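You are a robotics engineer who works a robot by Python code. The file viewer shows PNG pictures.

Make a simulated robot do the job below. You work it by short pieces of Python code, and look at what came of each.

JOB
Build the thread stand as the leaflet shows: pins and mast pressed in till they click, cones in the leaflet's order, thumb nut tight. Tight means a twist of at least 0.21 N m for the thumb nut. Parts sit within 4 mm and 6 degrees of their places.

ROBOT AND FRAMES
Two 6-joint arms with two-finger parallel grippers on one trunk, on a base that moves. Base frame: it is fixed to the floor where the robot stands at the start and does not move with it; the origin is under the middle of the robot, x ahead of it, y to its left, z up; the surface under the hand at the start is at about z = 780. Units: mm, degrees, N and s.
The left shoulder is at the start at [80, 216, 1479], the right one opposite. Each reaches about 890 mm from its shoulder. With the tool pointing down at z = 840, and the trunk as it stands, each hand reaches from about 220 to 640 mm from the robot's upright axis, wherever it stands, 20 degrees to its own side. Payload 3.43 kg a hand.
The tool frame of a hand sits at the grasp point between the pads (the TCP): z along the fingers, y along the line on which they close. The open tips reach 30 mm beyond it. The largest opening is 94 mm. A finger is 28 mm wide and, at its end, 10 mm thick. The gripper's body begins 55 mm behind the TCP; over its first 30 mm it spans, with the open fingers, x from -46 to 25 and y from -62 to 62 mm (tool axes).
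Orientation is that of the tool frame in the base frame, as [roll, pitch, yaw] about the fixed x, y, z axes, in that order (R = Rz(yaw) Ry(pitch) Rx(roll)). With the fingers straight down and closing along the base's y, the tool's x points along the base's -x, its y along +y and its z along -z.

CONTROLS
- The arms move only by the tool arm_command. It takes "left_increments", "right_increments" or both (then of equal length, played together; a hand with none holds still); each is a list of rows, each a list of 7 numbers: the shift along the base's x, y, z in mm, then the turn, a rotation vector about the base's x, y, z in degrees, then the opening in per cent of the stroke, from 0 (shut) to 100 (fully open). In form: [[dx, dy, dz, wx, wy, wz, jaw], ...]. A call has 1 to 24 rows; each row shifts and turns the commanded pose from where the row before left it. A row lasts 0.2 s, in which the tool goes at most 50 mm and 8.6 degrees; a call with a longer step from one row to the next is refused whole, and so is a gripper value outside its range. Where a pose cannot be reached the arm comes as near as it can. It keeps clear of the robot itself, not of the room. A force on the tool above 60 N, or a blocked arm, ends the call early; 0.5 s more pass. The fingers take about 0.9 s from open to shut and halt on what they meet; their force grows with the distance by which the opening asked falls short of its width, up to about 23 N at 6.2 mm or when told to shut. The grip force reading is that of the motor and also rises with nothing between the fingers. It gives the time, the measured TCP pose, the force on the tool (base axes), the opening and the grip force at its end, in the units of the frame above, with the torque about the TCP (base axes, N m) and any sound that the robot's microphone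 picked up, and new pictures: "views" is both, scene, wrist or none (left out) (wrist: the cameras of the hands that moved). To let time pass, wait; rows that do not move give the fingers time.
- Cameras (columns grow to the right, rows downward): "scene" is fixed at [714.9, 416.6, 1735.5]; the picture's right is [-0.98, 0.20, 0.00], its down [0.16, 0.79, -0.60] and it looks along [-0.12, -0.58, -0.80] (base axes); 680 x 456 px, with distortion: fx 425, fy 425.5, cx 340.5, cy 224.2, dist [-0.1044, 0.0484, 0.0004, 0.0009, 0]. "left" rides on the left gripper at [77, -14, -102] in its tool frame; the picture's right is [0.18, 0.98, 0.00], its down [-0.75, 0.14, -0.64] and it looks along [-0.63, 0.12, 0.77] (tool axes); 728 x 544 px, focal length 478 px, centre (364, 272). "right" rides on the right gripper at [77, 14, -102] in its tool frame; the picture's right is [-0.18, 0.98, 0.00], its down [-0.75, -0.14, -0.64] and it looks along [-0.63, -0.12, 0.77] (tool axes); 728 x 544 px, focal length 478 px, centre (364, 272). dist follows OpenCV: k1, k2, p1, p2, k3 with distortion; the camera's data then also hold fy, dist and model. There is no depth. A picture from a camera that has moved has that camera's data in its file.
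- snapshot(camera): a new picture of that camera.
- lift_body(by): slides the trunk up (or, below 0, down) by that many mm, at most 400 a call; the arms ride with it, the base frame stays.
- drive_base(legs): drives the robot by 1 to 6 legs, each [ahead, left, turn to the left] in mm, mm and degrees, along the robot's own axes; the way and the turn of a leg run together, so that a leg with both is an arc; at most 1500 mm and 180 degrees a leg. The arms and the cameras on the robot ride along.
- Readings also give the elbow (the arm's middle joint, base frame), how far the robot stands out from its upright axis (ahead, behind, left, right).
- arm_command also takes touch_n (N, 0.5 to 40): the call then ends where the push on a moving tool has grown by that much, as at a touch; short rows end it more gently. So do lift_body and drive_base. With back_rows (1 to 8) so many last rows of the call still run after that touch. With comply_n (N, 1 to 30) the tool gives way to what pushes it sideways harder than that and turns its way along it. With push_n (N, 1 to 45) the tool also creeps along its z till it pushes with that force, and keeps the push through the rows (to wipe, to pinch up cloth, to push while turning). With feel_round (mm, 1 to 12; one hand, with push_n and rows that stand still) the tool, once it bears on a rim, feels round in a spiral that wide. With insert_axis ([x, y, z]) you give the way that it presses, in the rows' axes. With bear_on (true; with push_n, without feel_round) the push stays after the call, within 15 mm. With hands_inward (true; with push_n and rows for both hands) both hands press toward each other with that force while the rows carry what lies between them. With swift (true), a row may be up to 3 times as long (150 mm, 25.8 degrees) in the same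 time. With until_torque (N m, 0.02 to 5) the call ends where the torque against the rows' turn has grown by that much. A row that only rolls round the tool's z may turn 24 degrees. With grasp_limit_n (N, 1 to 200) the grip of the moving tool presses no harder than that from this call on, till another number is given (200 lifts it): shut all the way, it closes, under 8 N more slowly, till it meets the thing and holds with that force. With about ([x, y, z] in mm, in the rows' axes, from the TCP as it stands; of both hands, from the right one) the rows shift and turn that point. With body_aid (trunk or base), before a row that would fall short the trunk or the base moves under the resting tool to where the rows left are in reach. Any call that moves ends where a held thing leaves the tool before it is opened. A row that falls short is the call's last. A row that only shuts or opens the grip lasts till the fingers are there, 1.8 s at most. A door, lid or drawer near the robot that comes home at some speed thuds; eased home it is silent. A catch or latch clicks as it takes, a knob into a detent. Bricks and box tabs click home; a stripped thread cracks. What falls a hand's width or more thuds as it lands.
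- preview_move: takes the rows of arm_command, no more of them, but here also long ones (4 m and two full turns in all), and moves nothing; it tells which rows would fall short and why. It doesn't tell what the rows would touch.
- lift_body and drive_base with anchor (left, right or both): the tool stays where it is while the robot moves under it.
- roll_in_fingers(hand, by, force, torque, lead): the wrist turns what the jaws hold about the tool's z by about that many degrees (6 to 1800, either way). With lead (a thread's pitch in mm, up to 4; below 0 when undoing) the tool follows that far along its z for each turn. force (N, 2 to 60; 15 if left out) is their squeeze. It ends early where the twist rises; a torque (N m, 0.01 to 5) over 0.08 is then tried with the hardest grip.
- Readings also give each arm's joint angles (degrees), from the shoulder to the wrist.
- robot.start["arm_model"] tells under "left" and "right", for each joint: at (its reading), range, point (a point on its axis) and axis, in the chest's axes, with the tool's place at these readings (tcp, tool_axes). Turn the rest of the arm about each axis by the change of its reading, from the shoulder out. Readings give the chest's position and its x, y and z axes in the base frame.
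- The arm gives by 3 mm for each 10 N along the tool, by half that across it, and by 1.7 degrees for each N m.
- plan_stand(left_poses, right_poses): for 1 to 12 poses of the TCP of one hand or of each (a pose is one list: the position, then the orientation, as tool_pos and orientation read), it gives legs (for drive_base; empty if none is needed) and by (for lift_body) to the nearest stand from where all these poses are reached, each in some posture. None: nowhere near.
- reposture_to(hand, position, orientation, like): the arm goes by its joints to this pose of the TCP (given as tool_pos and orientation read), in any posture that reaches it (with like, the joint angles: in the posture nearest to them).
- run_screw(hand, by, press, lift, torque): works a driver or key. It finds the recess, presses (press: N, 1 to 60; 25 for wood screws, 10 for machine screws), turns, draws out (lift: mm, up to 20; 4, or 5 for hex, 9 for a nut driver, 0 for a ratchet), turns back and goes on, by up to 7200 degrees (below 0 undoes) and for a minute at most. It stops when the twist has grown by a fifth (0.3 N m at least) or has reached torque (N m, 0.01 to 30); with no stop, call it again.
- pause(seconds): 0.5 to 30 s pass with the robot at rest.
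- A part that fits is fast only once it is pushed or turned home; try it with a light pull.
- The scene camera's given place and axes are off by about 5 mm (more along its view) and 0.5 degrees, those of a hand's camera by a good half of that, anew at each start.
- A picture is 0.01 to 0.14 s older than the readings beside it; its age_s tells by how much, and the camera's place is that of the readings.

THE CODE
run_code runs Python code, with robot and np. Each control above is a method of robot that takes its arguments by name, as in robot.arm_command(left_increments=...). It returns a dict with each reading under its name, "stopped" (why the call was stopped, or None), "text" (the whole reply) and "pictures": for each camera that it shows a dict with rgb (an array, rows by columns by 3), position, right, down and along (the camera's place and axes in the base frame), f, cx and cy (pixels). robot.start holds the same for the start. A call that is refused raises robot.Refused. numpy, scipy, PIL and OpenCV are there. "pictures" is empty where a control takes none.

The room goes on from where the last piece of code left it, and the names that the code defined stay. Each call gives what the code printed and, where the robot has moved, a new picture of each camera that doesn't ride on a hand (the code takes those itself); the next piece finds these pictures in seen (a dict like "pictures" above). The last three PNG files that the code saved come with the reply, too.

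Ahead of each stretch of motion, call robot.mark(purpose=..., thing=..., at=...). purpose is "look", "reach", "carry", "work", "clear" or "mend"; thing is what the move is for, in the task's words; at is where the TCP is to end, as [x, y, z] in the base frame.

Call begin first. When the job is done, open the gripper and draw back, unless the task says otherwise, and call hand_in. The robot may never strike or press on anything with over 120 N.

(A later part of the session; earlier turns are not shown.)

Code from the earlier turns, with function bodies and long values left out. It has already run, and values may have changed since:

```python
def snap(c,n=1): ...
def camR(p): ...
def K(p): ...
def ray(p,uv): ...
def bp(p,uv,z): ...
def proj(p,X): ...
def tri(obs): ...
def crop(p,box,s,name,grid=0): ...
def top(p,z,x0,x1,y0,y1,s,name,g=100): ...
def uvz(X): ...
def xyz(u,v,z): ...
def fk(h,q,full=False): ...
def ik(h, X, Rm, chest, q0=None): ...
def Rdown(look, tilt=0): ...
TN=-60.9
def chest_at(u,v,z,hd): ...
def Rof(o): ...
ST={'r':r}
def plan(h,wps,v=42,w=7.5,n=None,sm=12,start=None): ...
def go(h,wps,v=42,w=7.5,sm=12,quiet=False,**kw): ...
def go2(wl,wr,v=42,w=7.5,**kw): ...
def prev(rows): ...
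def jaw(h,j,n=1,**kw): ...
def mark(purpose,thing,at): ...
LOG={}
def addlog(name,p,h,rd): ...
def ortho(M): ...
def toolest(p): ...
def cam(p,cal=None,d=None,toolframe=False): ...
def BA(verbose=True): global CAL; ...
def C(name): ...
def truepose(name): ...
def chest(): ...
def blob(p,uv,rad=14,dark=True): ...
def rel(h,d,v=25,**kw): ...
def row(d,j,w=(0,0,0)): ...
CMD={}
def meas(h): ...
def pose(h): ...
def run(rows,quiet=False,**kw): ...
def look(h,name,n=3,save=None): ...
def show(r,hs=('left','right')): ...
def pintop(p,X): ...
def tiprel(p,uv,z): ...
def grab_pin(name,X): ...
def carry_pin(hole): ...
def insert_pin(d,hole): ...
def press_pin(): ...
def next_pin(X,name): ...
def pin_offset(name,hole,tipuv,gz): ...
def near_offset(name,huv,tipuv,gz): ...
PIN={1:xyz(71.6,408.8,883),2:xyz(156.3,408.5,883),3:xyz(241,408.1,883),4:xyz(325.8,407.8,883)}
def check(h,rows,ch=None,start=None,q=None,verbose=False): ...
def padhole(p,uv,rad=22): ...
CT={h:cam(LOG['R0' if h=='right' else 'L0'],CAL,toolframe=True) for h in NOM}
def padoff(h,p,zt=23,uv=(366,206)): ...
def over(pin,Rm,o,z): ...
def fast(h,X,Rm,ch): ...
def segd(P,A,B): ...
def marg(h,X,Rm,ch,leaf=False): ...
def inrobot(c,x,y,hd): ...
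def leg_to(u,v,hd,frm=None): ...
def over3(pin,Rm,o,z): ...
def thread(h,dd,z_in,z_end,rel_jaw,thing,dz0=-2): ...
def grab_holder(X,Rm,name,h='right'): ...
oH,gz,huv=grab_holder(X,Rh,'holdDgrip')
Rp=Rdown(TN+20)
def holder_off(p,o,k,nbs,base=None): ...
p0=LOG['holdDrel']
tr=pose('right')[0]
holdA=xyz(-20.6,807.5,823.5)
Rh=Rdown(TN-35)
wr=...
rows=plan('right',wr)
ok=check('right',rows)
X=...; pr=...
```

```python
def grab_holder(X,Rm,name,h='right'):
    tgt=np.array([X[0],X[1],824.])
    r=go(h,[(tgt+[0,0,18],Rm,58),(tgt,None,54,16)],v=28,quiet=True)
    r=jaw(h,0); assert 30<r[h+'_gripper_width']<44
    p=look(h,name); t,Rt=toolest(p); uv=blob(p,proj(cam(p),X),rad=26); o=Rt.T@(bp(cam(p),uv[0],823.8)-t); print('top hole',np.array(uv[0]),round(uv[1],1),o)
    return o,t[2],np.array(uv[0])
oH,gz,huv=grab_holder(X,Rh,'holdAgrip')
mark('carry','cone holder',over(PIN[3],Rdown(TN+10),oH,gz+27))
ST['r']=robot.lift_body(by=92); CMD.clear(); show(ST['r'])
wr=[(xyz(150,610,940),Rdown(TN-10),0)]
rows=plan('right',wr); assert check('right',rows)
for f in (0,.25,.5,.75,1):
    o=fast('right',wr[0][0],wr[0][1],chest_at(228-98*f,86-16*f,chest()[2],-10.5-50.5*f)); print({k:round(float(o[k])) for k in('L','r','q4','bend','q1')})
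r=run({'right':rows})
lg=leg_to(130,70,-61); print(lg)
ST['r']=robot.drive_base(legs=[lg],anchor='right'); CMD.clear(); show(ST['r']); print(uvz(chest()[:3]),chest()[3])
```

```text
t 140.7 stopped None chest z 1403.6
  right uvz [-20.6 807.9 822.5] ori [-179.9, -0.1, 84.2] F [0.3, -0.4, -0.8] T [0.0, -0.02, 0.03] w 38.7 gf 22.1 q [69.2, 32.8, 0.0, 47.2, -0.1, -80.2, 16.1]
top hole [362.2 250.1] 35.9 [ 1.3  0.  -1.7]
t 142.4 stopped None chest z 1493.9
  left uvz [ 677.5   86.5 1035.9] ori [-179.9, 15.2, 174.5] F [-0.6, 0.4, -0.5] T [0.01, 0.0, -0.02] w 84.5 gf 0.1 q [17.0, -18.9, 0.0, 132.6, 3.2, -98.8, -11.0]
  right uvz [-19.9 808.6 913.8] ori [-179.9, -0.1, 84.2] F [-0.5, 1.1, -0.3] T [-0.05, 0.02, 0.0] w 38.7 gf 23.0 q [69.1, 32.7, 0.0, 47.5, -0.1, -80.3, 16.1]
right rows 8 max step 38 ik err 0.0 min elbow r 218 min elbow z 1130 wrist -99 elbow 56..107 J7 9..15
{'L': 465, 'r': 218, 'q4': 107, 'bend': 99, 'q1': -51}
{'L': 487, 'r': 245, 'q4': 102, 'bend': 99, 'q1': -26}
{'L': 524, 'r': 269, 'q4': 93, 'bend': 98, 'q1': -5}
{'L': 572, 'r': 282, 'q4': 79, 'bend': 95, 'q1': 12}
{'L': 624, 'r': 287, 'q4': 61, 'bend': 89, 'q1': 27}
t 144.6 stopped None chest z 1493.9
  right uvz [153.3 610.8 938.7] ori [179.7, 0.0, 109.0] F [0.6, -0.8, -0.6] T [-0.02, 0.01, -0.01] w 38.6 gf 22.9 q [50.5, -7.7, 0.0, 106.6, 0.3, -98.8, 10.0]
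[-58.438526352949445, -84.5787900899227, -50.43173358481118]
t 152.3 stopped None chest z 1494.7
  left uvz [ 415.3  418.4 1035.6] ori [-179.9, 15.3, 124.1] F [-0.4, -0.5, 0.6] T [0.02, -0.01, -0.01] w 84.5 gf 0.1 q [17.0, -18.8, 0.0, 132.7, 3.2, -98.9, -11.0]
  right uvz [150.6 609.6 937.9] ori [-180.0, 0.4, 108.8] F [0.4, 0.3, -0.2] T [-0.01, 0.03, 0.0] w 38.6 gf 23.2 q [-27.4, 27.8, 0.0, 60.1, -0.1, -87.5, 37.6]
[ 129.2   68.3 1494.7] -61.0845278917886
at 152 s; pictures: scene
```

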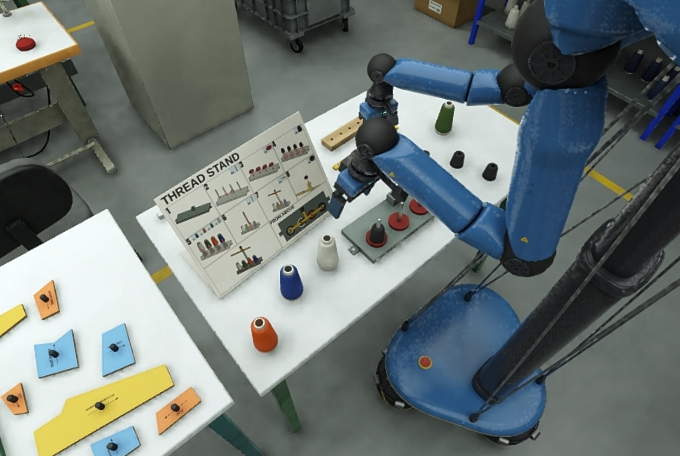

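```python
Rp=Rdown(TN); e=over(PIN[3],Rp,oH,gz+114)
wr=[(xyz(228,440,e[2]+3),Rp,0),(e,Rp,0,20)]
rows=plan('right',wr); assert check('right',rows)
r=run({'right':rows})
pr=look('right','holdAhov',save='r.png'); pl=look('left','l6',save='l.png'); print(proj(cam(pr),[PIN[3]-[0,0,80],PIN[2],PIN[4]]),blob(pr,huv,26))
```

```text
right rows 8 max step 37 ik err 0.0 min elbow r 198 min elbow z 1145 wrist -96 elbow 64..86 J7 38..51
t 154.3 stopped None chest z 1494.1
  right uvz [240.4 409.4 935.5] ori [179.7, 0.1, 118.9] F [-0.3, -0.2, -0.4] T [-0.04, 0.03, -0.03] w 38.6 gf 23.1 q [-51.3, 9.9, 0.0, 86.2, 0.1, -95.8, 51.4]
[[361.1  83.1]
 [142.1 199.3]
 [609.  112.4]] ((np.float64(362.28248031496065), np.float64(250.18897637795277)), np.float64(35.96680938658481))
at 154 s; pictures: scene, r.png, l.png
```

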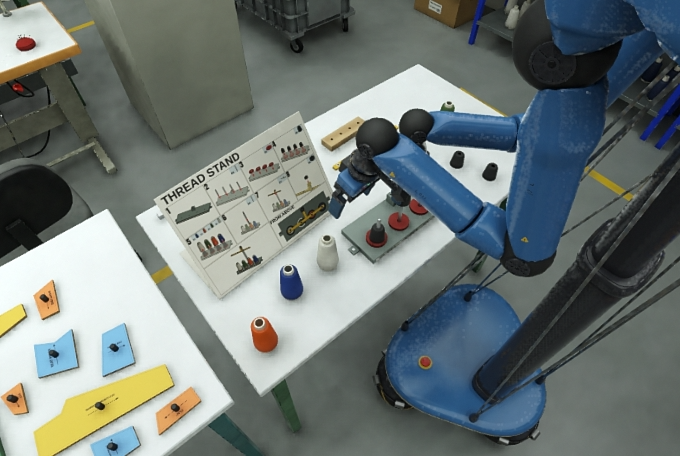

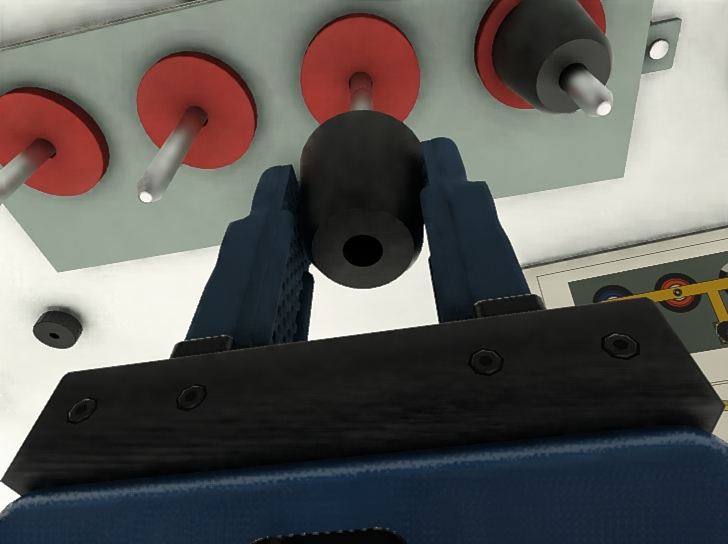

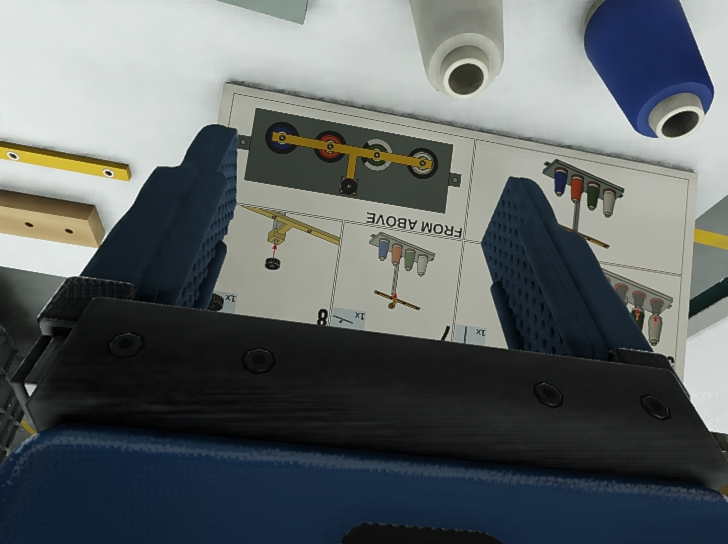

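```python
def holder_off(p,o,k,nbs,base=None,zb=44.):
    t,Rt=toolest(p); c=cam(p); E=[bp(c,uv,883)+PIN[k]-PIN[kn] for kn,uv in nbs.items()]
    if base: E.append(bp(c,base,803))
    Hh=t+Rt@np.array([o[0],o[1],zb]); dd=(np.mean(E,0)-Hh)*[1,1,0]; print([uvz(x) for x in E],'holder',uvz(Hh),'dd',uvz(dd),'cmd-meas',uvz(pose(p['hand'])[0]-t)); return dd
dd=holder_off(pr,oH,3,{2:(145.5,197),4:(603.5,108.5)},(361,82.5))
def thread(h,dd,z_in,z_end,rel_jaw,thing,dz0=-2,tn=5):
    z=pose(h)[0][2]
    r=run({h:[row(dd+[0,0,dz0],0)]+[row([0,0,(z_in-z-dz0)/3],0)]*3},touch_n=tn)
    if r['stopped']: return False
    z=pose(h)[0][2]
    r=run({h:[row([0,0,(z_end-z)*f],0) for f in (.15,.22,.22,.2,.14,.07)]})
    if r['stopped'] or r[h+'_contact_force'][2]>12: return False
    mark('clear',thing,pose(h)[0]+[0,0,80])
    r=jaw(h,rel_jaw); CMD.pop(h); return True
print(thread('right',dd,gz+92,gz+28,56,'cone holder',dz0=-5))
pr=look('right','holdArel',save='r.png')
```

```text
[array([242.7, 407.4, 883. ]), array([239. , 406.3, 883. ]), array([241. , 407.8, 803. ])] holder [241.2 408.6 891. ] dd [-0.3 -1.4  0. ] cmd-meas [-0.2 -0.4  0.9]
t 155.5 stopped None chest z 1494.1
  right uvz [241.1 408.1 915.3] ori [179.7, 0.0, 118.9] F [0.6, -0.4, -0.7] T [-0.02, 0.0, 0.03] w 38.6 gf 22.8 q [-51.6, 9.9, 0.0, 82.4, 0.1, -92.1, 51.6]
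t 156.9 stopped None chest z 1494.2
  right uvz [241.1 407.2 848.7] ori [179.9, 0.0, 118.9] F [-0.7, -0.3, 0.7] T [-0.01, 0.07, 0.0] w 38.6 gf 23.2 q [-51.5, 12.2, 0.0, 67.3, 0.1, -79.4, 51.6]
t 157.8 stopped None chest z 1494.1
  right uvz [241.4 409.5 847.1] ori [179.9, 0.0, 119.0] F [0.0, 0.1, 0.0] T [-0.02, 0.04, 0.04] w 52.5 gf 0.1 q [-51.5, 12.2, 0.0, 67.2, 0.1, -79.3, 51.6]
True
at 158 s; pictures: scene, r.png
```

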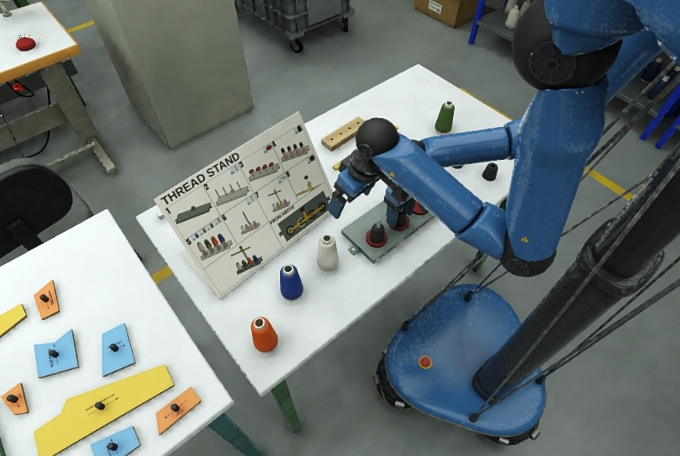

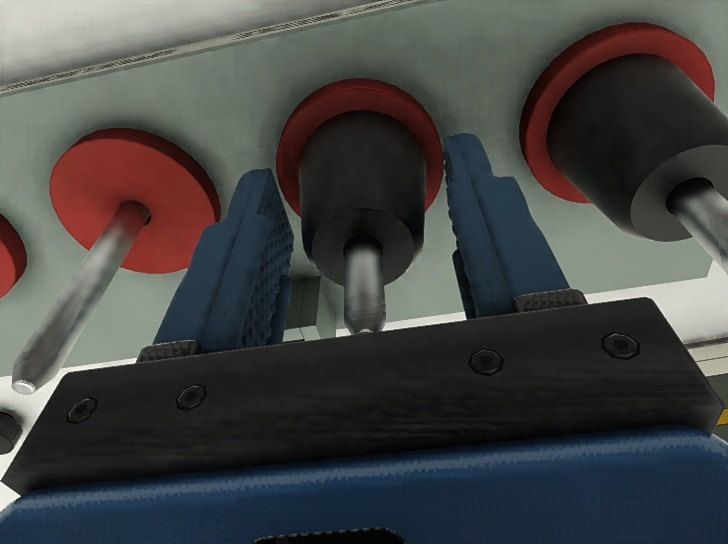

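```python
def fetch_holder(Xh,k,name,Rg,Rp):
    tr,Rc=pose('right'); dv=(tr-Xh)*[1,1,0]; dv/=np.linalg.norm(dv)
    wr=[(np.array([tr[0],tr[1],928]),Rc,58),(np.array([Xh[0],Xh[1],922])+55*dv,Rg,60),(np.array([Xh[0],Xh[1],882]),Rg,60,25)]
    rows=plan('right',wr); assert check('right',rows)
    mark('reach','cone holder',[Xh[0],Xh[1],824]); r=run({'right':rows})
    p=look('right',name+'pre',save='a.png'); uv=blob(p,proj(cam(p),Xh),rad=22); X=bp(cam(p),uv[0],823.8); print(uv,uvz(X))
    assert np.linalg.norm((X-Xh)[:2])<6 and 24<uv[1]<34
    o,gz,huv=grab_holder(X,Rg,name+'grip')
    tr=pose('right')[0]; e=over(PIN[k],Rp,o,gz+114); dv=(e-tr)*[1,1,0]; dv/=np.linalg.norm(dv)
    wr=[(tr+[0,0,45],Rg,0,30),(np.array([tr[0],tr[1],e[2]+4])+60*dv,None,0),(e+[0,0,3]-25*dv,Rp,0),(e,Rp,0,20)]
    rows=plan('right',wr); assert check('right',rows)
    mark('carry','cone holder',over(PIN[k],Rp,o,gz+27)); r=run({'right':rows})
    p=look('right',name+'hov',save='r.png'); print(proj(cam(p),[PIN[k]-[0,0,80]]+[PIN[j] for j in (k-1,k+1) if j in PIN]),blob(p,huv,26))
    return o,gz,p
oH,gz,pr=fetch_holder(xyz(-78.8,462.6,823.8),2,'holdB',Rdown(TN),Rdown(TN))
```

```text
right rows 13 max step 39 ik err 0.0 min elbow r 197 min elbow z 1130 wrist -96 elbow 72..103 J7 1..51
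t 160.8 stopped None chest z 1494.1
  right uvz [-79.6 461.2 883.5] ori [179.9, -0.1, 119.1] F [-0.4, -0.5, 0.8] T [-0.01, 0.0, 0.03] w 56.8 gf 0.0 q [-1.5, -6.2, 0.0, 95.3, 0.0, -89.2, 1.5]
((np.float64(363.64912280701753), np.float64(154.28708133971293)), np.float64(28.254578293596012)) [-79.2 462.  823.8]
t 163.2 stopped None chest z 1494.1
  right uvz [-77.9 462.  825.6] ori [179.9, -0.2, 119.1] F [0.8, 0.8, 1.4] T [0.02, 0.05, 0.03] w 38.7 gf 23.4 q [-1.6, -4.2, 0.0, 82.7, 0.0, -78.7, 1.5]
top hole [364.7 249.4] 34.7 [-1.3  0.2  1.9]
right rows 10 max step 41 ik err 0.0 min elbow r 218 min elbow z 1130 wrist -100 elbow 86..107 J7 1..43
t 165.6 stopped None chest z 1494.1
  right uvz [152.3 407.  939.3] ori [-180.0, 0.0, 118.9] F [-0.3, 0.2, -0.3] T [0.01, -0.02, 0.01] w 38.7 gf 23.0 q [-42.8, -0.6, 0.0, 99.6, 0.0, -98.9, 42.7]
[[372.1  85. ]
 [160.7 197.3]
 [616.5 115. ]] ((np.float64(364.7118822292324), np.float64(249.64563617245005)), np.float64(34.79728160421644))
at 166 s; pictures: scene, a.png, r.png
```

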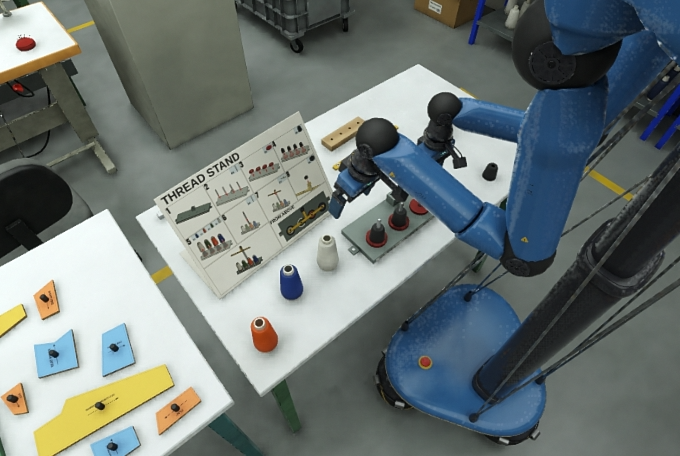

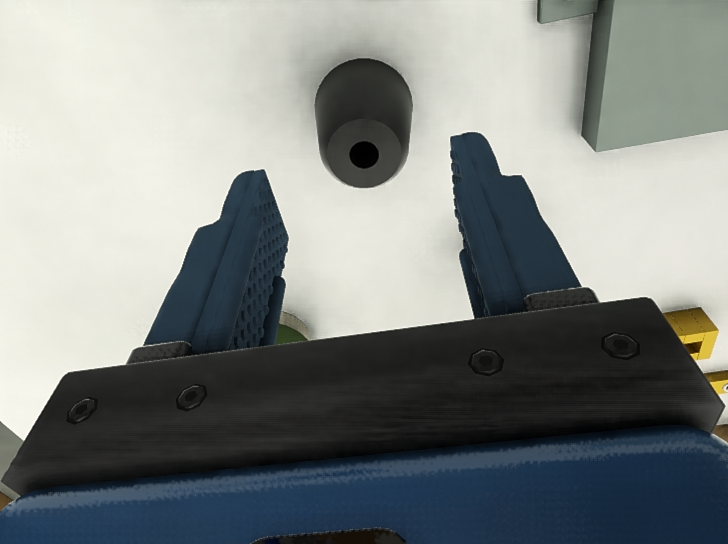

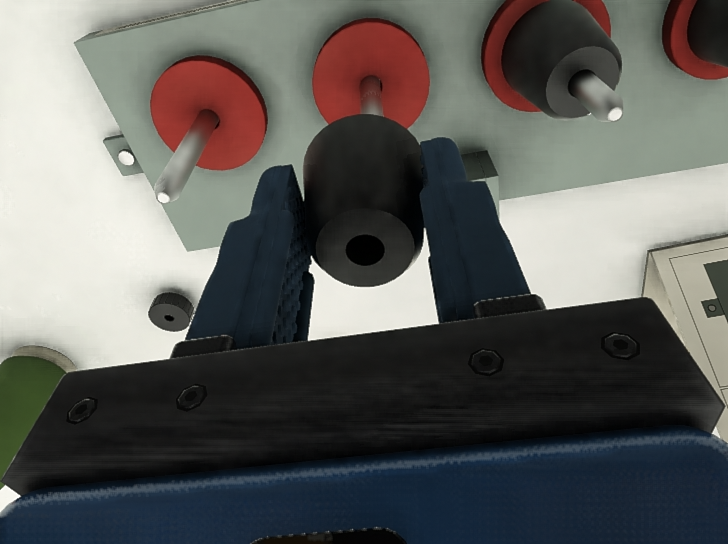

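```python
dd=holder_off(pr,oH,2,{1:(162.5,197.5),3:(614.5,113.5)},(371.5,86))
ok=thread('right',dd*.85,gz+92,gz+27,56,'cone holder',dz0=-5); print(ok)
look('right','holdBrel',save='b.png')
if ok: oH,gz,pr=fetch_holder(xyz(-118,363,823.8),1,'holdC',Rdown(TN),Rdown(TN))
```

```text
[array([156.9, 408.7, 883. ]), array([155.6, 407.8, 883. ]), array([155.9, 408.9, 803. ])] holder [152.3 408.4 895.3] dd [3.8 0.1 0. ] cmd-meas [ 0.1 -0.  -0. ]
t 167.0 stopped None chest z 1494.1
  right uvz [158.5 407.4 919.8] ori [-180.0, 0.0, 118.9] F [-0.5, -0.2, 0.1] T [-0.01, 0.03, 0.01] w 38.7 gf 23.0 q [-43.4, -0.2, 0.0, 95.4, 0.0, -95.2, 43.4]
t 168.6 stopped None chest z 1494.6
  right uvz [157.3 406.  853.2] ori [-179.8, -0.1, 118.8] F [-4.0, -1.4, -0.2] T [0.0, 0.15, 0.01] w 38.7 gf 23.1 q [-43.5, 1.5, 0.0, 81.6, -0.2, -83.4, 43.5]
t 169.3 stopped None chest z 1495.0
  right uvz [158.1 407.3 853.8] ori [-179.9, 0.2, 118.9] F [-1.0, -0.2, 0.1] T [0.01, 0.0, -0.01] w 52.8 gf 0.1 q [-43.4, 1.3, 0.0, 81.8, -0.1, -82.9, 43.5]
True
right rows 11 max step 41 ik err 0.0 min elbow r 202 min elbow z 1131 wrist -97 elbow 87..114 J7 -9..44
t 171.9 stopped None chest z 1494.4
  right uvz [-117.4  360.2  877.6] ori [180.0, -0.1, 119.5] F [-0.7, -0.8, 0.5] T [-0.03, 0.01, 0.03] w 55.9 gf 0.1 q [8.2, -21.5, 0.0, 107.3, 0.1, -85.7, -8.8]
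((np.float64(361.7632398753894), np.float64(162.0514018691589)), np.float64(28.590554169515052)) [-118.2  361.1  823.8]
t 174.4 stopped None chest z 1494.4
  right uvz [-118.6  362.9  825.1] ori [179.9, -0.1, 118.9] F [0.1, 0.4, 1.4] T [0.04, 0.01, 0.01] w 39.2 gf 22.9 q [8.4, -18.8, 0.0, 95.5, 0.0, -76.8, -8.3]
top hole [363.1 244.3] 35.4 [1.5 0.3 0.6]
right rows 9 max step 40 ik err 0.0 min elbow r 203 min elbow z 1131 wrist -99 elbow 99..116 J7 -9..31
t 176.6 stopped None chest z 1494.4
  right uvz [ 71.4 411.6 938.3] ori [180.0, -0.1, 118.9] F [-0.9, -0.3, 0.5] T [-0.01, 0.01, 0.01] w 39.2 gf 23.5 q [-31.0, -7.7, 0.0, 106.7, 0.1, -99.0, 31.1]
[[362.7  79.6]
 [607.2 106.7]] ((np.float64(363.0393541876892), np.float64(244.4621594349142)), np.float64(35.52154823248202))
at 177 s; pictures: scene, b.png, a.png, r.png
```

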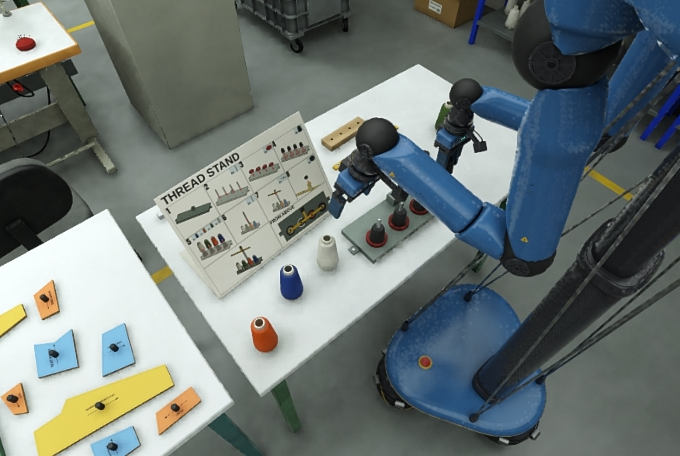

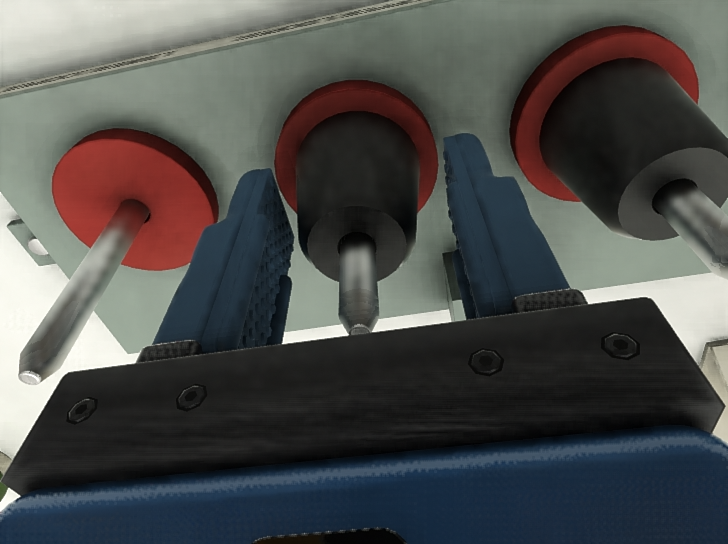

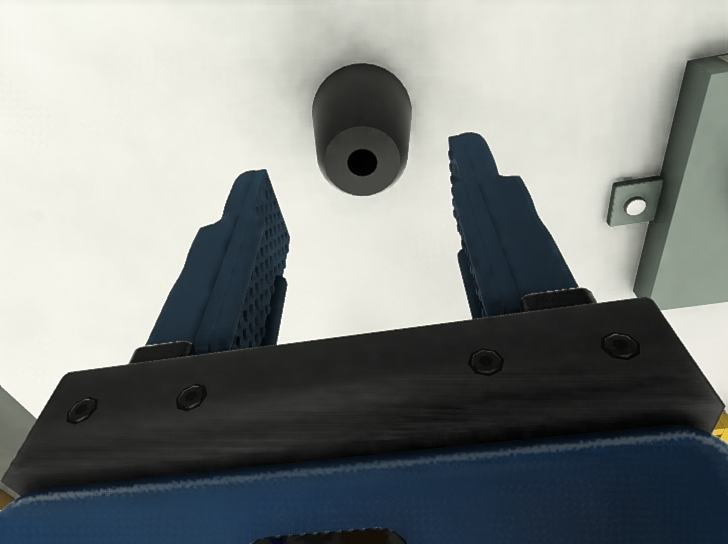

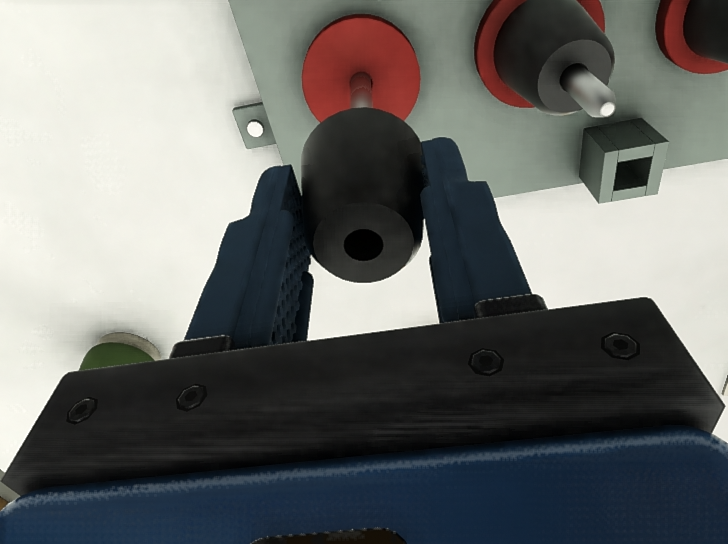

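```python
dd=holder_off(pr,oH,1,{2:(606.5,109.5)},(362,83))
ok=thread('right',dd*.8,gz+92,gz+27,56,'cone holder',dz0=-5); print(ok)
look('right','holdCrel',save='r.png')
crop(LOG['l6'],(380,0,728,160),4,'a.png',20); crop(LOG['l5'],(480,60,728,300),4,'b.png',20)
```

```text
[array([ 71.5, 409.7, 883. ]), array([ 71. , 410.3, 803. ])] holder [ 71.6 409.9 894.3] dd [-0.4  0.1  0. ] cmd-meas [ 0.1 -0.7  0.1]
t 178.0 stopped None chest z 1494.4
  right uvz [ 70.9 411.9 917.2] ori [179.9, -0.1, 118.9] F [0.4, -0.2, -1.1] T [0.03, -0.02, -0.01] w 39.2 gf 23.3 q [-30.9, -7.8, 0.0, 102.9, 0.1, -95.2, 31.1]
t 179.7 stopped None chest z 1494.4
  right uvz [ 69.5 408.9 853. ] ori [179.9, -0.2, 118.9] F [-0.1, 0.5, -0.8] T [0.03, -0.01, 0.01] w 39.2 gf 23.2 q [-30.9, -6.7, 0.0, 90.2, 0.1, -83.6, 31.0]
t 180.2 stopped None chest z 1494.4
  right uvz [ 69.9 408.9 852.8] ori [-179.7, 0.2, 118.7] F [0.0, 0.6, 0.9] T [-0.01, -0.02, 0.03] w 53.2 gf 0.0 q [-31.2, -6.7, 0.0, 90.2, -0.3, -83.4, 31.4]
True
at 180 s; pictures: scene, r.png, a.png, b.png
```

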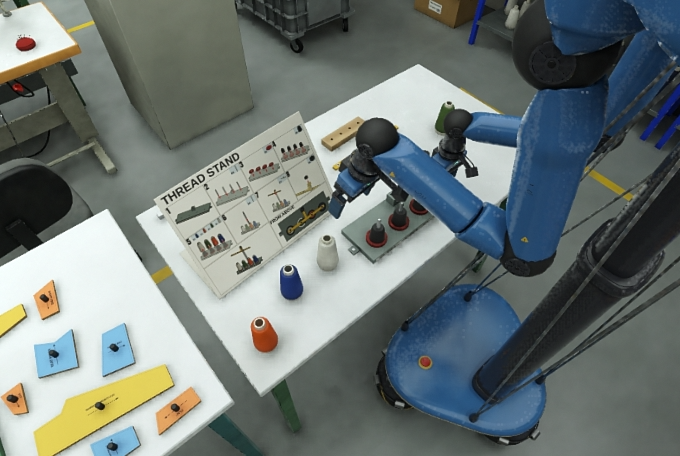

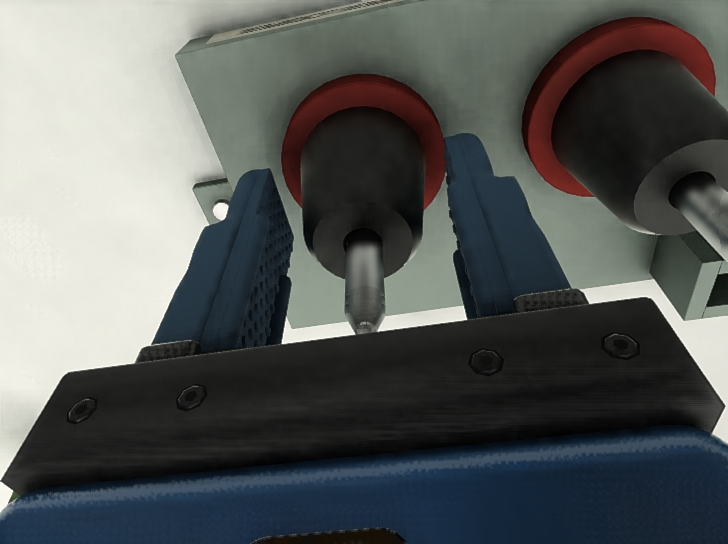

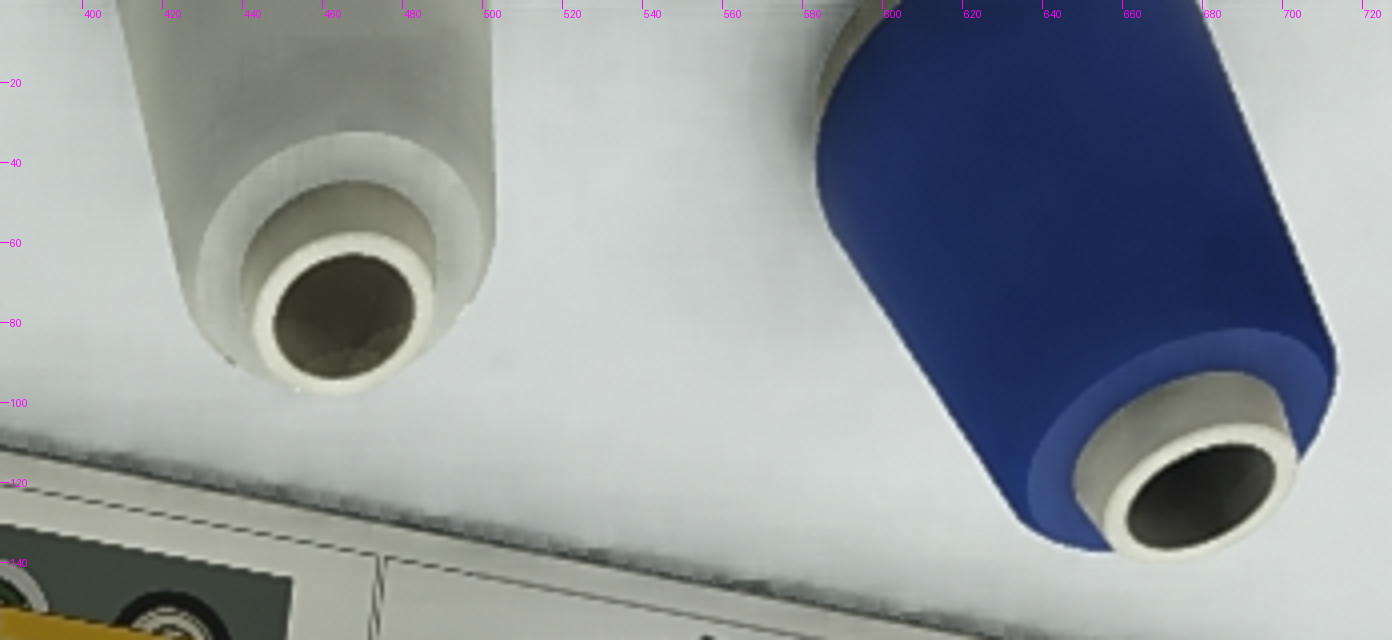

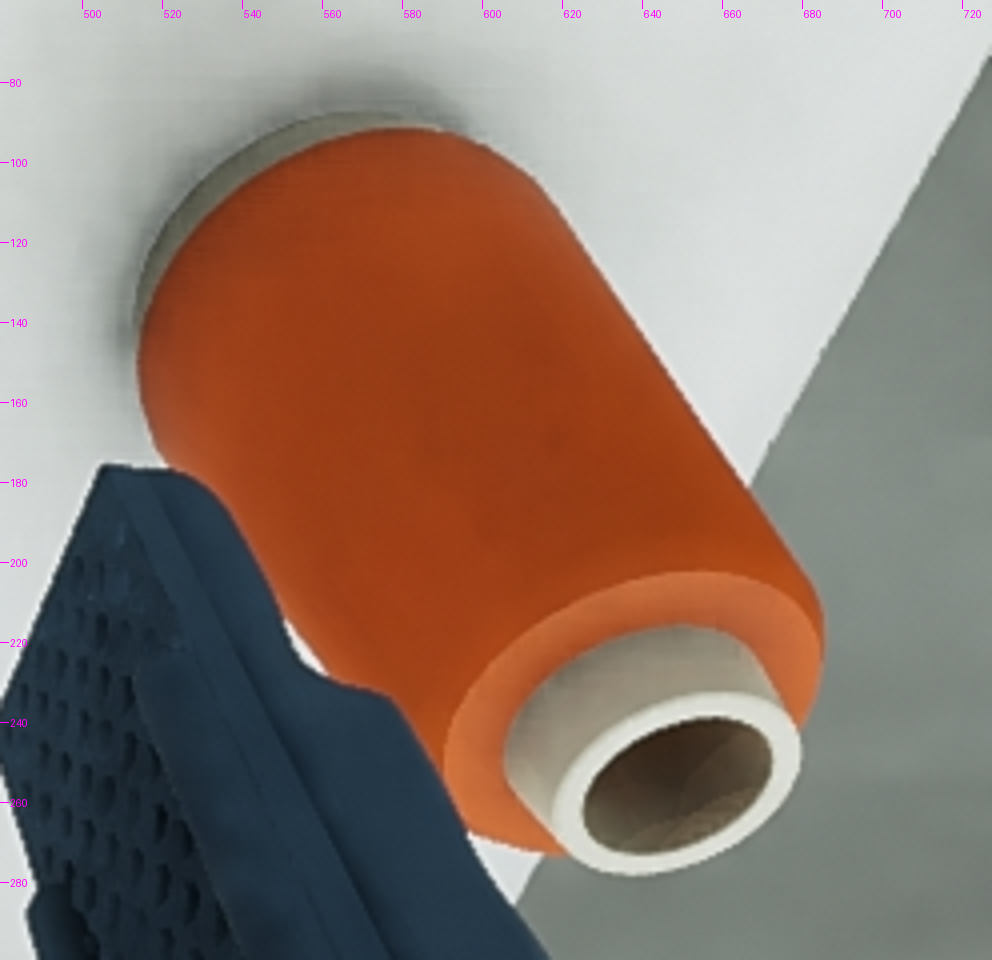

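```python
CMD.clear(); tl,tr=pose('left')[0],pose('right')[0]
c=cam(LOG['l6']); print(uvz(bp(c,(465.7,78.5),890)),uvz(bp(c,(679.8,123.3),890)))
blue=xyz(591.5,434,890); green=xyz(-166.5,599.5,890); orange=xyz(717,367.4,890); white=xyz(467.2,444,890)
wr=[(np.array([tr[0],tr[1],930]),Rdown(TN),60),(xyz(-130,570,962),Rdown(TN),75),(np.array([green[0],green[1],945]),Rdown(TN),75,25)]
wl=[(xyz(570,432,975),Rdown(TN),78),(np.array([blue[0],blue[1],945]),Rdown(TN),75,22)]
N=max(len(plan('left',wl)),len(plan('right',wr)))
assert check('right',plan('right',wr,n=N))&check('left',plan('left',wl,n=N))
mark('reach','blue and green cones',[blue[0],blue[1],875])
r=go2(wl,wr)
pl=look('left','bluepre',save='l.png'); pr=look('right','greenpre',save='r.png')
print(proj(cam(pl),blue),proj(cam(pr),green))
```

```text
[468.7 444.7 890. ] [593.1 435.6 890. ]
right rows 11 max step 42 ik err 0.0 min elbow r 230 min elbow z 1130 wrist -101 elbow 78..105 J7 -10..31
left rows 11 max step 24 ik err 0.0 min elbow r 192 min elbow z 1130 wrist -105 elbow 96..131 J7 -41..-14
t 183.2 stopped None chest z 1494.4
  left uvz [591.  433.8 945.8] ori [179.7, 0.0, 119.3] F [-0.2, 0.2, 0.0] T [-0.01, 0.04, 0.02] w 70.1 gf 0.0 q [40.9, 3.3, 0.0, 96.2, -0.2, -99.3, -40.5]
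  right uvz [-163.6  601.3  945.9] ori [179.4, -0.1, 119.4] F [0.1, 0.3, -0.1] T [0.0, 0.01, 0.01] w 70.1 gf 0.0 q [9.9, 17.0, 0.0, 78.2, 0.4, -95.4, -10.3]
[369.6 157. ] [354.  155.4]
at 183 s; pictures: scene, l.png, r.png
```

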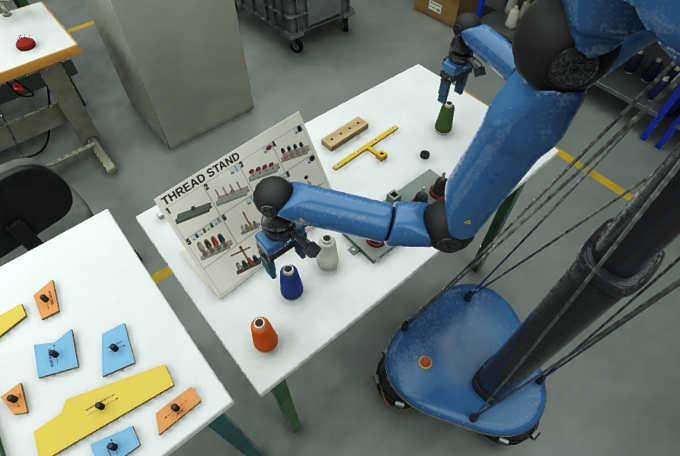

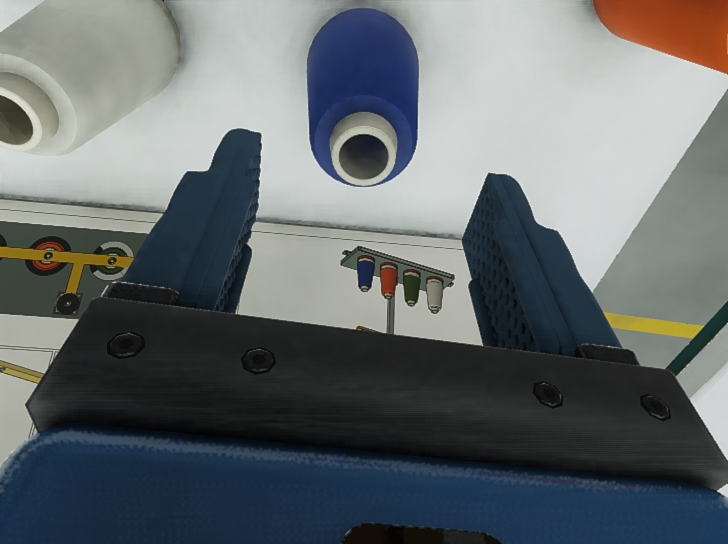

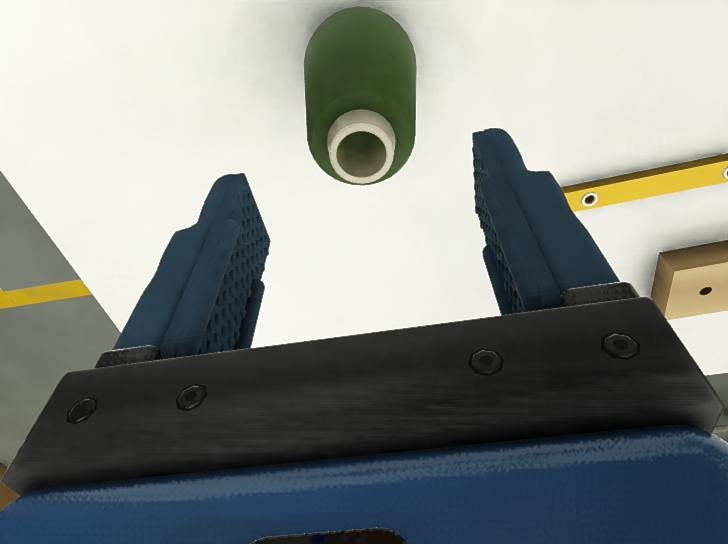

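```python
Xb=bp(cam(pl),(363.5,156.5),890.5); Xg=bp(cam(pr),(361.5,155),890.5); print(uvz(Xb),uvz(Xg))
tb=np.array([Xb[0],Xb[1],875.]); tg_=np.array([Xg[0],Xg[1],875.])
r=go2([(tb+[0,0,20],Rdown(TN),72),(tb,None,66,18)],[(tg_+[0,0,20],Rdown(TN),72),(tg_,None,66,18)],v=28)
r=run({h:[row([0,0,0],0)] for h in('left','right')})
pl=look('left','bluegrip',save='l.png'); pr=look('right','greengrip',save='r.png')
```

```text
[589.2 434.  890.5] [-163.7  599.6  890.5]
t 184.7 stopped None chest z 1494.4
  left uvz [590.6 436.2 874.1] ori [179.9, -0.1, 118.9] F [-0.5, -0.3, 0.2] T [0.01, 0.03, -0.02] w 62.2 gf 0.1 q [40.7, 4.0, 0.0, 82.6, -0.1, -86.7, -40.9]
  right uvz [-166.9  601.   873.9] ori [-179.6, 0.2, 118.9] F [0.5, -0.7, 0.3] T [0.0, -0.01, -0.01] w 61.9 gf 0.0 q [9.7, 18.4, 0.0, 63.1, -0.3, -81.3, -9.6]
t 185.8 stopped None chest z 1494.4
  left uvz [590.2 434.9 874.3] ori [179.9, -0.2, 118.9] F [0.0, -0.7, 1.1] T [-0.03, -0.02, -0.01] w 47.9 gf 23.8 q [40.7, 4.1, 0.0, 82.7, -0.2, -86.9, -40.8]
  right uvz [-166.9  601.   874. ] ori [-179.6, 0.2, 118.9] F [0.0, 1.6, 1.3] T [0.02, 0.02, 0.02] w 48.2 gf 23.0 q [9.6, 18.5, 0.0, 63.0, -0.4, -81.3, -9.5]
at 186 s; pictures: scene, l.png, r.png
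```

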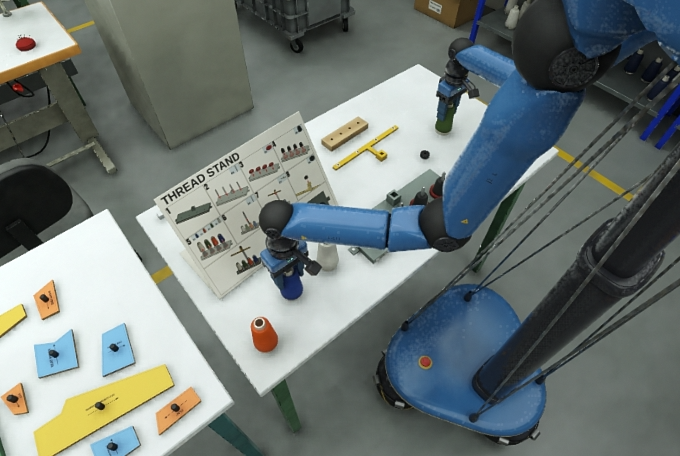

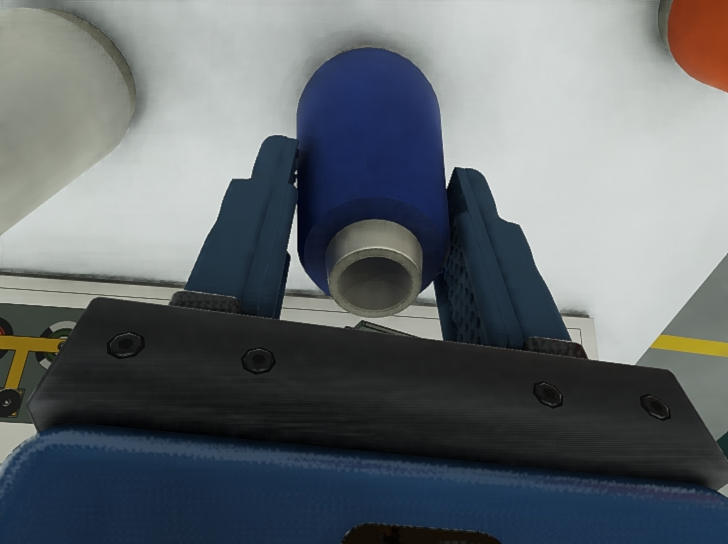

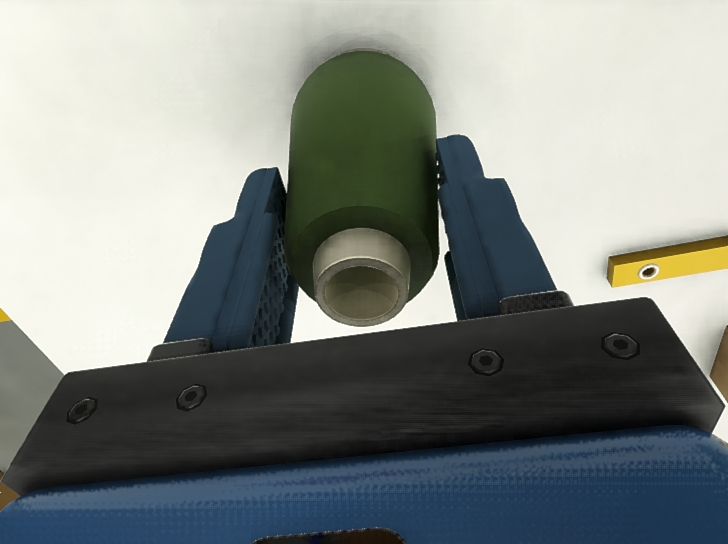

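```python
oB=bp(CT['left'],(375,282.5),-16.3); oG=bp(CT['right'],(361,292),-16.5); print(oB,oG)
def carry_cone(h,o,k,Rp,via,name,thing):
    t,Rc=pose(h); e=over(PIN[k],Rp,o,990)
    wp=[(t+[0,0,50],Rc,0,32)]+via+[(e,Rp,0,28)]
    rows=plan(h,wp); assert check(h,rows)
    mark('carry',thing,over(PIN[k],Rp,o,901)); r=run({h:rows})
    p=look(h,name,save=h[0]+'.png'); print(proj(cam(p),[PIN[j] for j in PIN])); return p
Rp=Rdown(TN-40)
pl=carry_cone('left',oB,1,Rp,[(xyz(578,440,1002),Rdown(TN-3),0),(xyz(330,450,1004),Rdown(TN-20),0),(xyz(110,415,1000),Rp,0)],'bluehov','blue cone')
```

```text
[  2.6   0.2 -16.3] [ -0.6  -0.6 -16.5]
left rows 18 max step 40 ik err 0.0 min elbow r 210 min elbow z 1130 wrist -111 elbow 86..118 J7 -41..6
t 189.9 stopped None chest z 1494.4
  left uvz [ 70.2 409.7 988.8] ori [-179.9, 0.2, 79.3] F [0.4, 0.4, 0.4] T [-0.02, 0.0, -0.02] w 47.9 gf 23.0 q [-46.1, 4.3, 0.0, 102.9, 0.1, -106.9, 6.5]
[[ 368.2  101.3]
 [ 559.    -5.1]
 [ 813.3 -147.4]
 [1170.1 -346.6]]
at 190 s; pictures: scene, l.png
```

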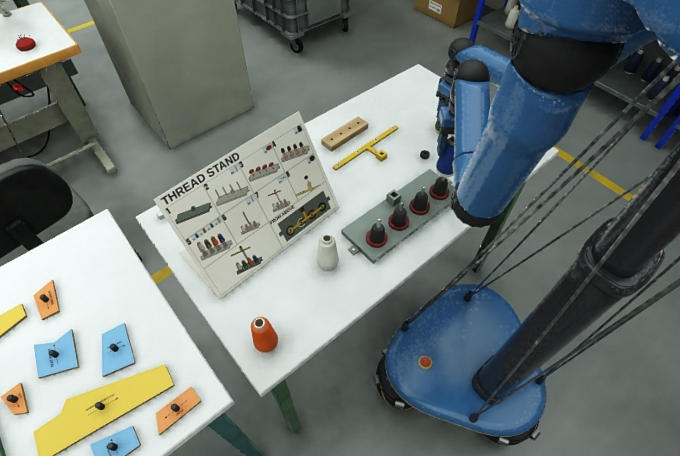

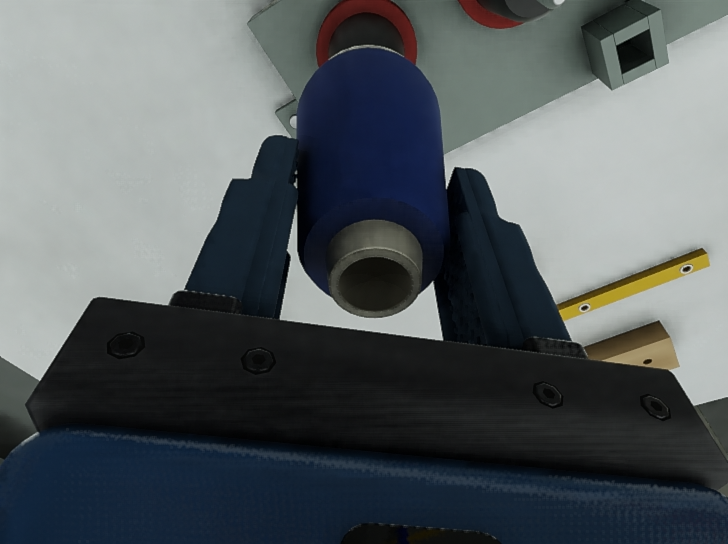

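```python
def seat_cone(h,o,k,name):
    t,Rt=toolest(LOG[name]); dd=(PIN[k]-(t+Rt@np.array([o[0],o[1],94])))*[1,1,0]; print('dd',uvz(dd))
    z=pose(h)[0][2]; D=918-z
    r=run({h:[row(dd*.8+[0,0,D*.2],0),row([0,0,D*.3],0),row([0,0,D*.3],0),row([0,0,D*.2],0)]})
    if r['stopped'] or r[h+'_contact_force'][2]>4: return r
    return run({h:[row([0,0,-5],0)]*5},touch_n=4)
r=seat_cone('left',oB,1,'bluehov')
pl=look('left','blueseat',save='l.png')
```

```text
dd [-0.3  0.5  0. ]
t 191.2 stopped None chest z 1494.4
  left uvz [ 71.9 409.3 918.9] ori [-179.9, 0.2, 79.3] F [0.2, -0.3, -1.1] T [0.03, 0.0, 0.0] w 47.9 gf 22.5 q [-46.0, 3.1, 0.0, 91.6, 0.1, -94.4, 6.4]
t 192.7 stopped stopped in row 5 (left hand): the force on the tool changed by as much as was asked; the commanded pose now lies on the row's line, as far along as the tool got chest z 1494.4
  left uvz [ 70.8 410.9 902.8] ori [-179.9, 0.2, 79.3] F [-0.5, -0.8, -0.3] T [0.0, -0.04, -0.04] w 47.9 gf 22.9 q [-46.1, 3.6, 0.0, 88.1, 0.1, -91.5, 6.4]
  > stopped in row 5 (left hand): the force on the tool changed by as much as was asked; the commanded pose now lies on the row's line, as far along as the tool got
at 193 s; pictures: scene, l.png
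```

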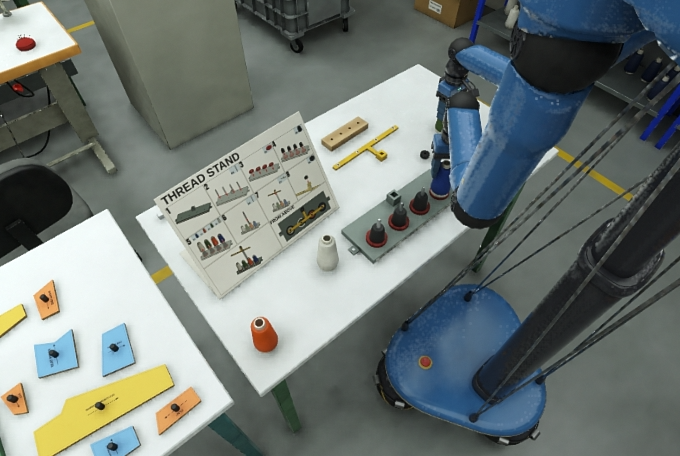

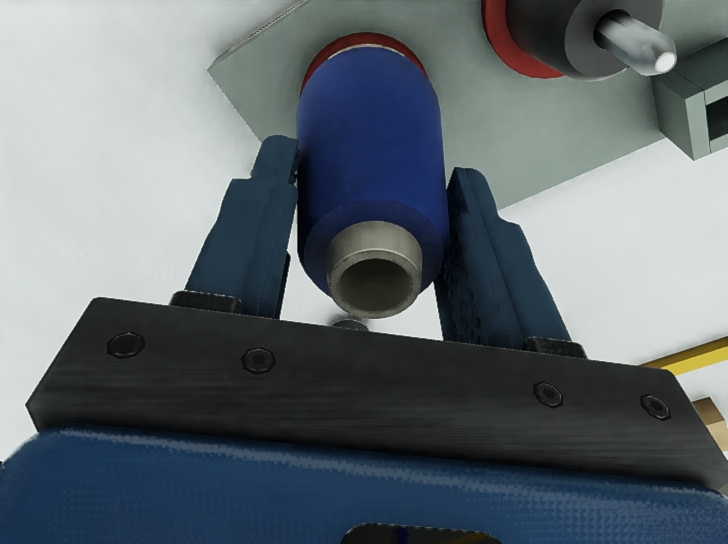

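```python
t=pose('left')[0]; mark('clear','blue cone',[t[0],t[1],960])
r=jaw('left',66); CMD.pop('left'); pl=look('left','bluerel',save='a.png')
t,Rc=pose('left'); Rg=Rdown(TN+15)
wl=[(np.array([t[0],t[1],964]),Rc,70),(xyz(330,450,966),Rdown(TN-15),72),(xyz(680,385,962),Rg,75),(np.array([orange[0],orange[1],945]),Rg,75,25)]
rows=plan('left',wl); assert check('left',rows)
mark('reach','orange cone',[orange[0],orange[1],875]); r=run({'left':rows})
pl=look('left','orangepre',save='l.png'); print(proj(cam(pl),orange))
```

```text
t 193.4 stopped None chest z 1494.4
  left uvz [ 70.8 410.9 902.6] ori [-179.9, 0.2, 79.3] F [-0.3, 0.6, 0.2] T [0.01, -0.02, 0.01] w 61.9 gf 0.0 q [-46.0, 3.7, 0.0, 88.0, 0.1, -91.5, 6.4]
left rows 19 max step 42 ik err 0.0 min elbow r 211 min elbow z 1130 wrist -104 elbow 85..113 J7 -44..6
t 198.1 stopped None chest z 1494.4
  left uvz [717.6 366.6 943.8] ori [179.8, -0.2, 133.8] F [-0.4, 0.5, 0.2] T [0.02, -0.01, -0.02] w 70.3 gf 0.0 q [59.8, 11.9, 0.0, 85.1, -0.3, -96.9, -44.9]
[365.6 162.5]
at 198 s; pictures: scene, a.png, l.png
```

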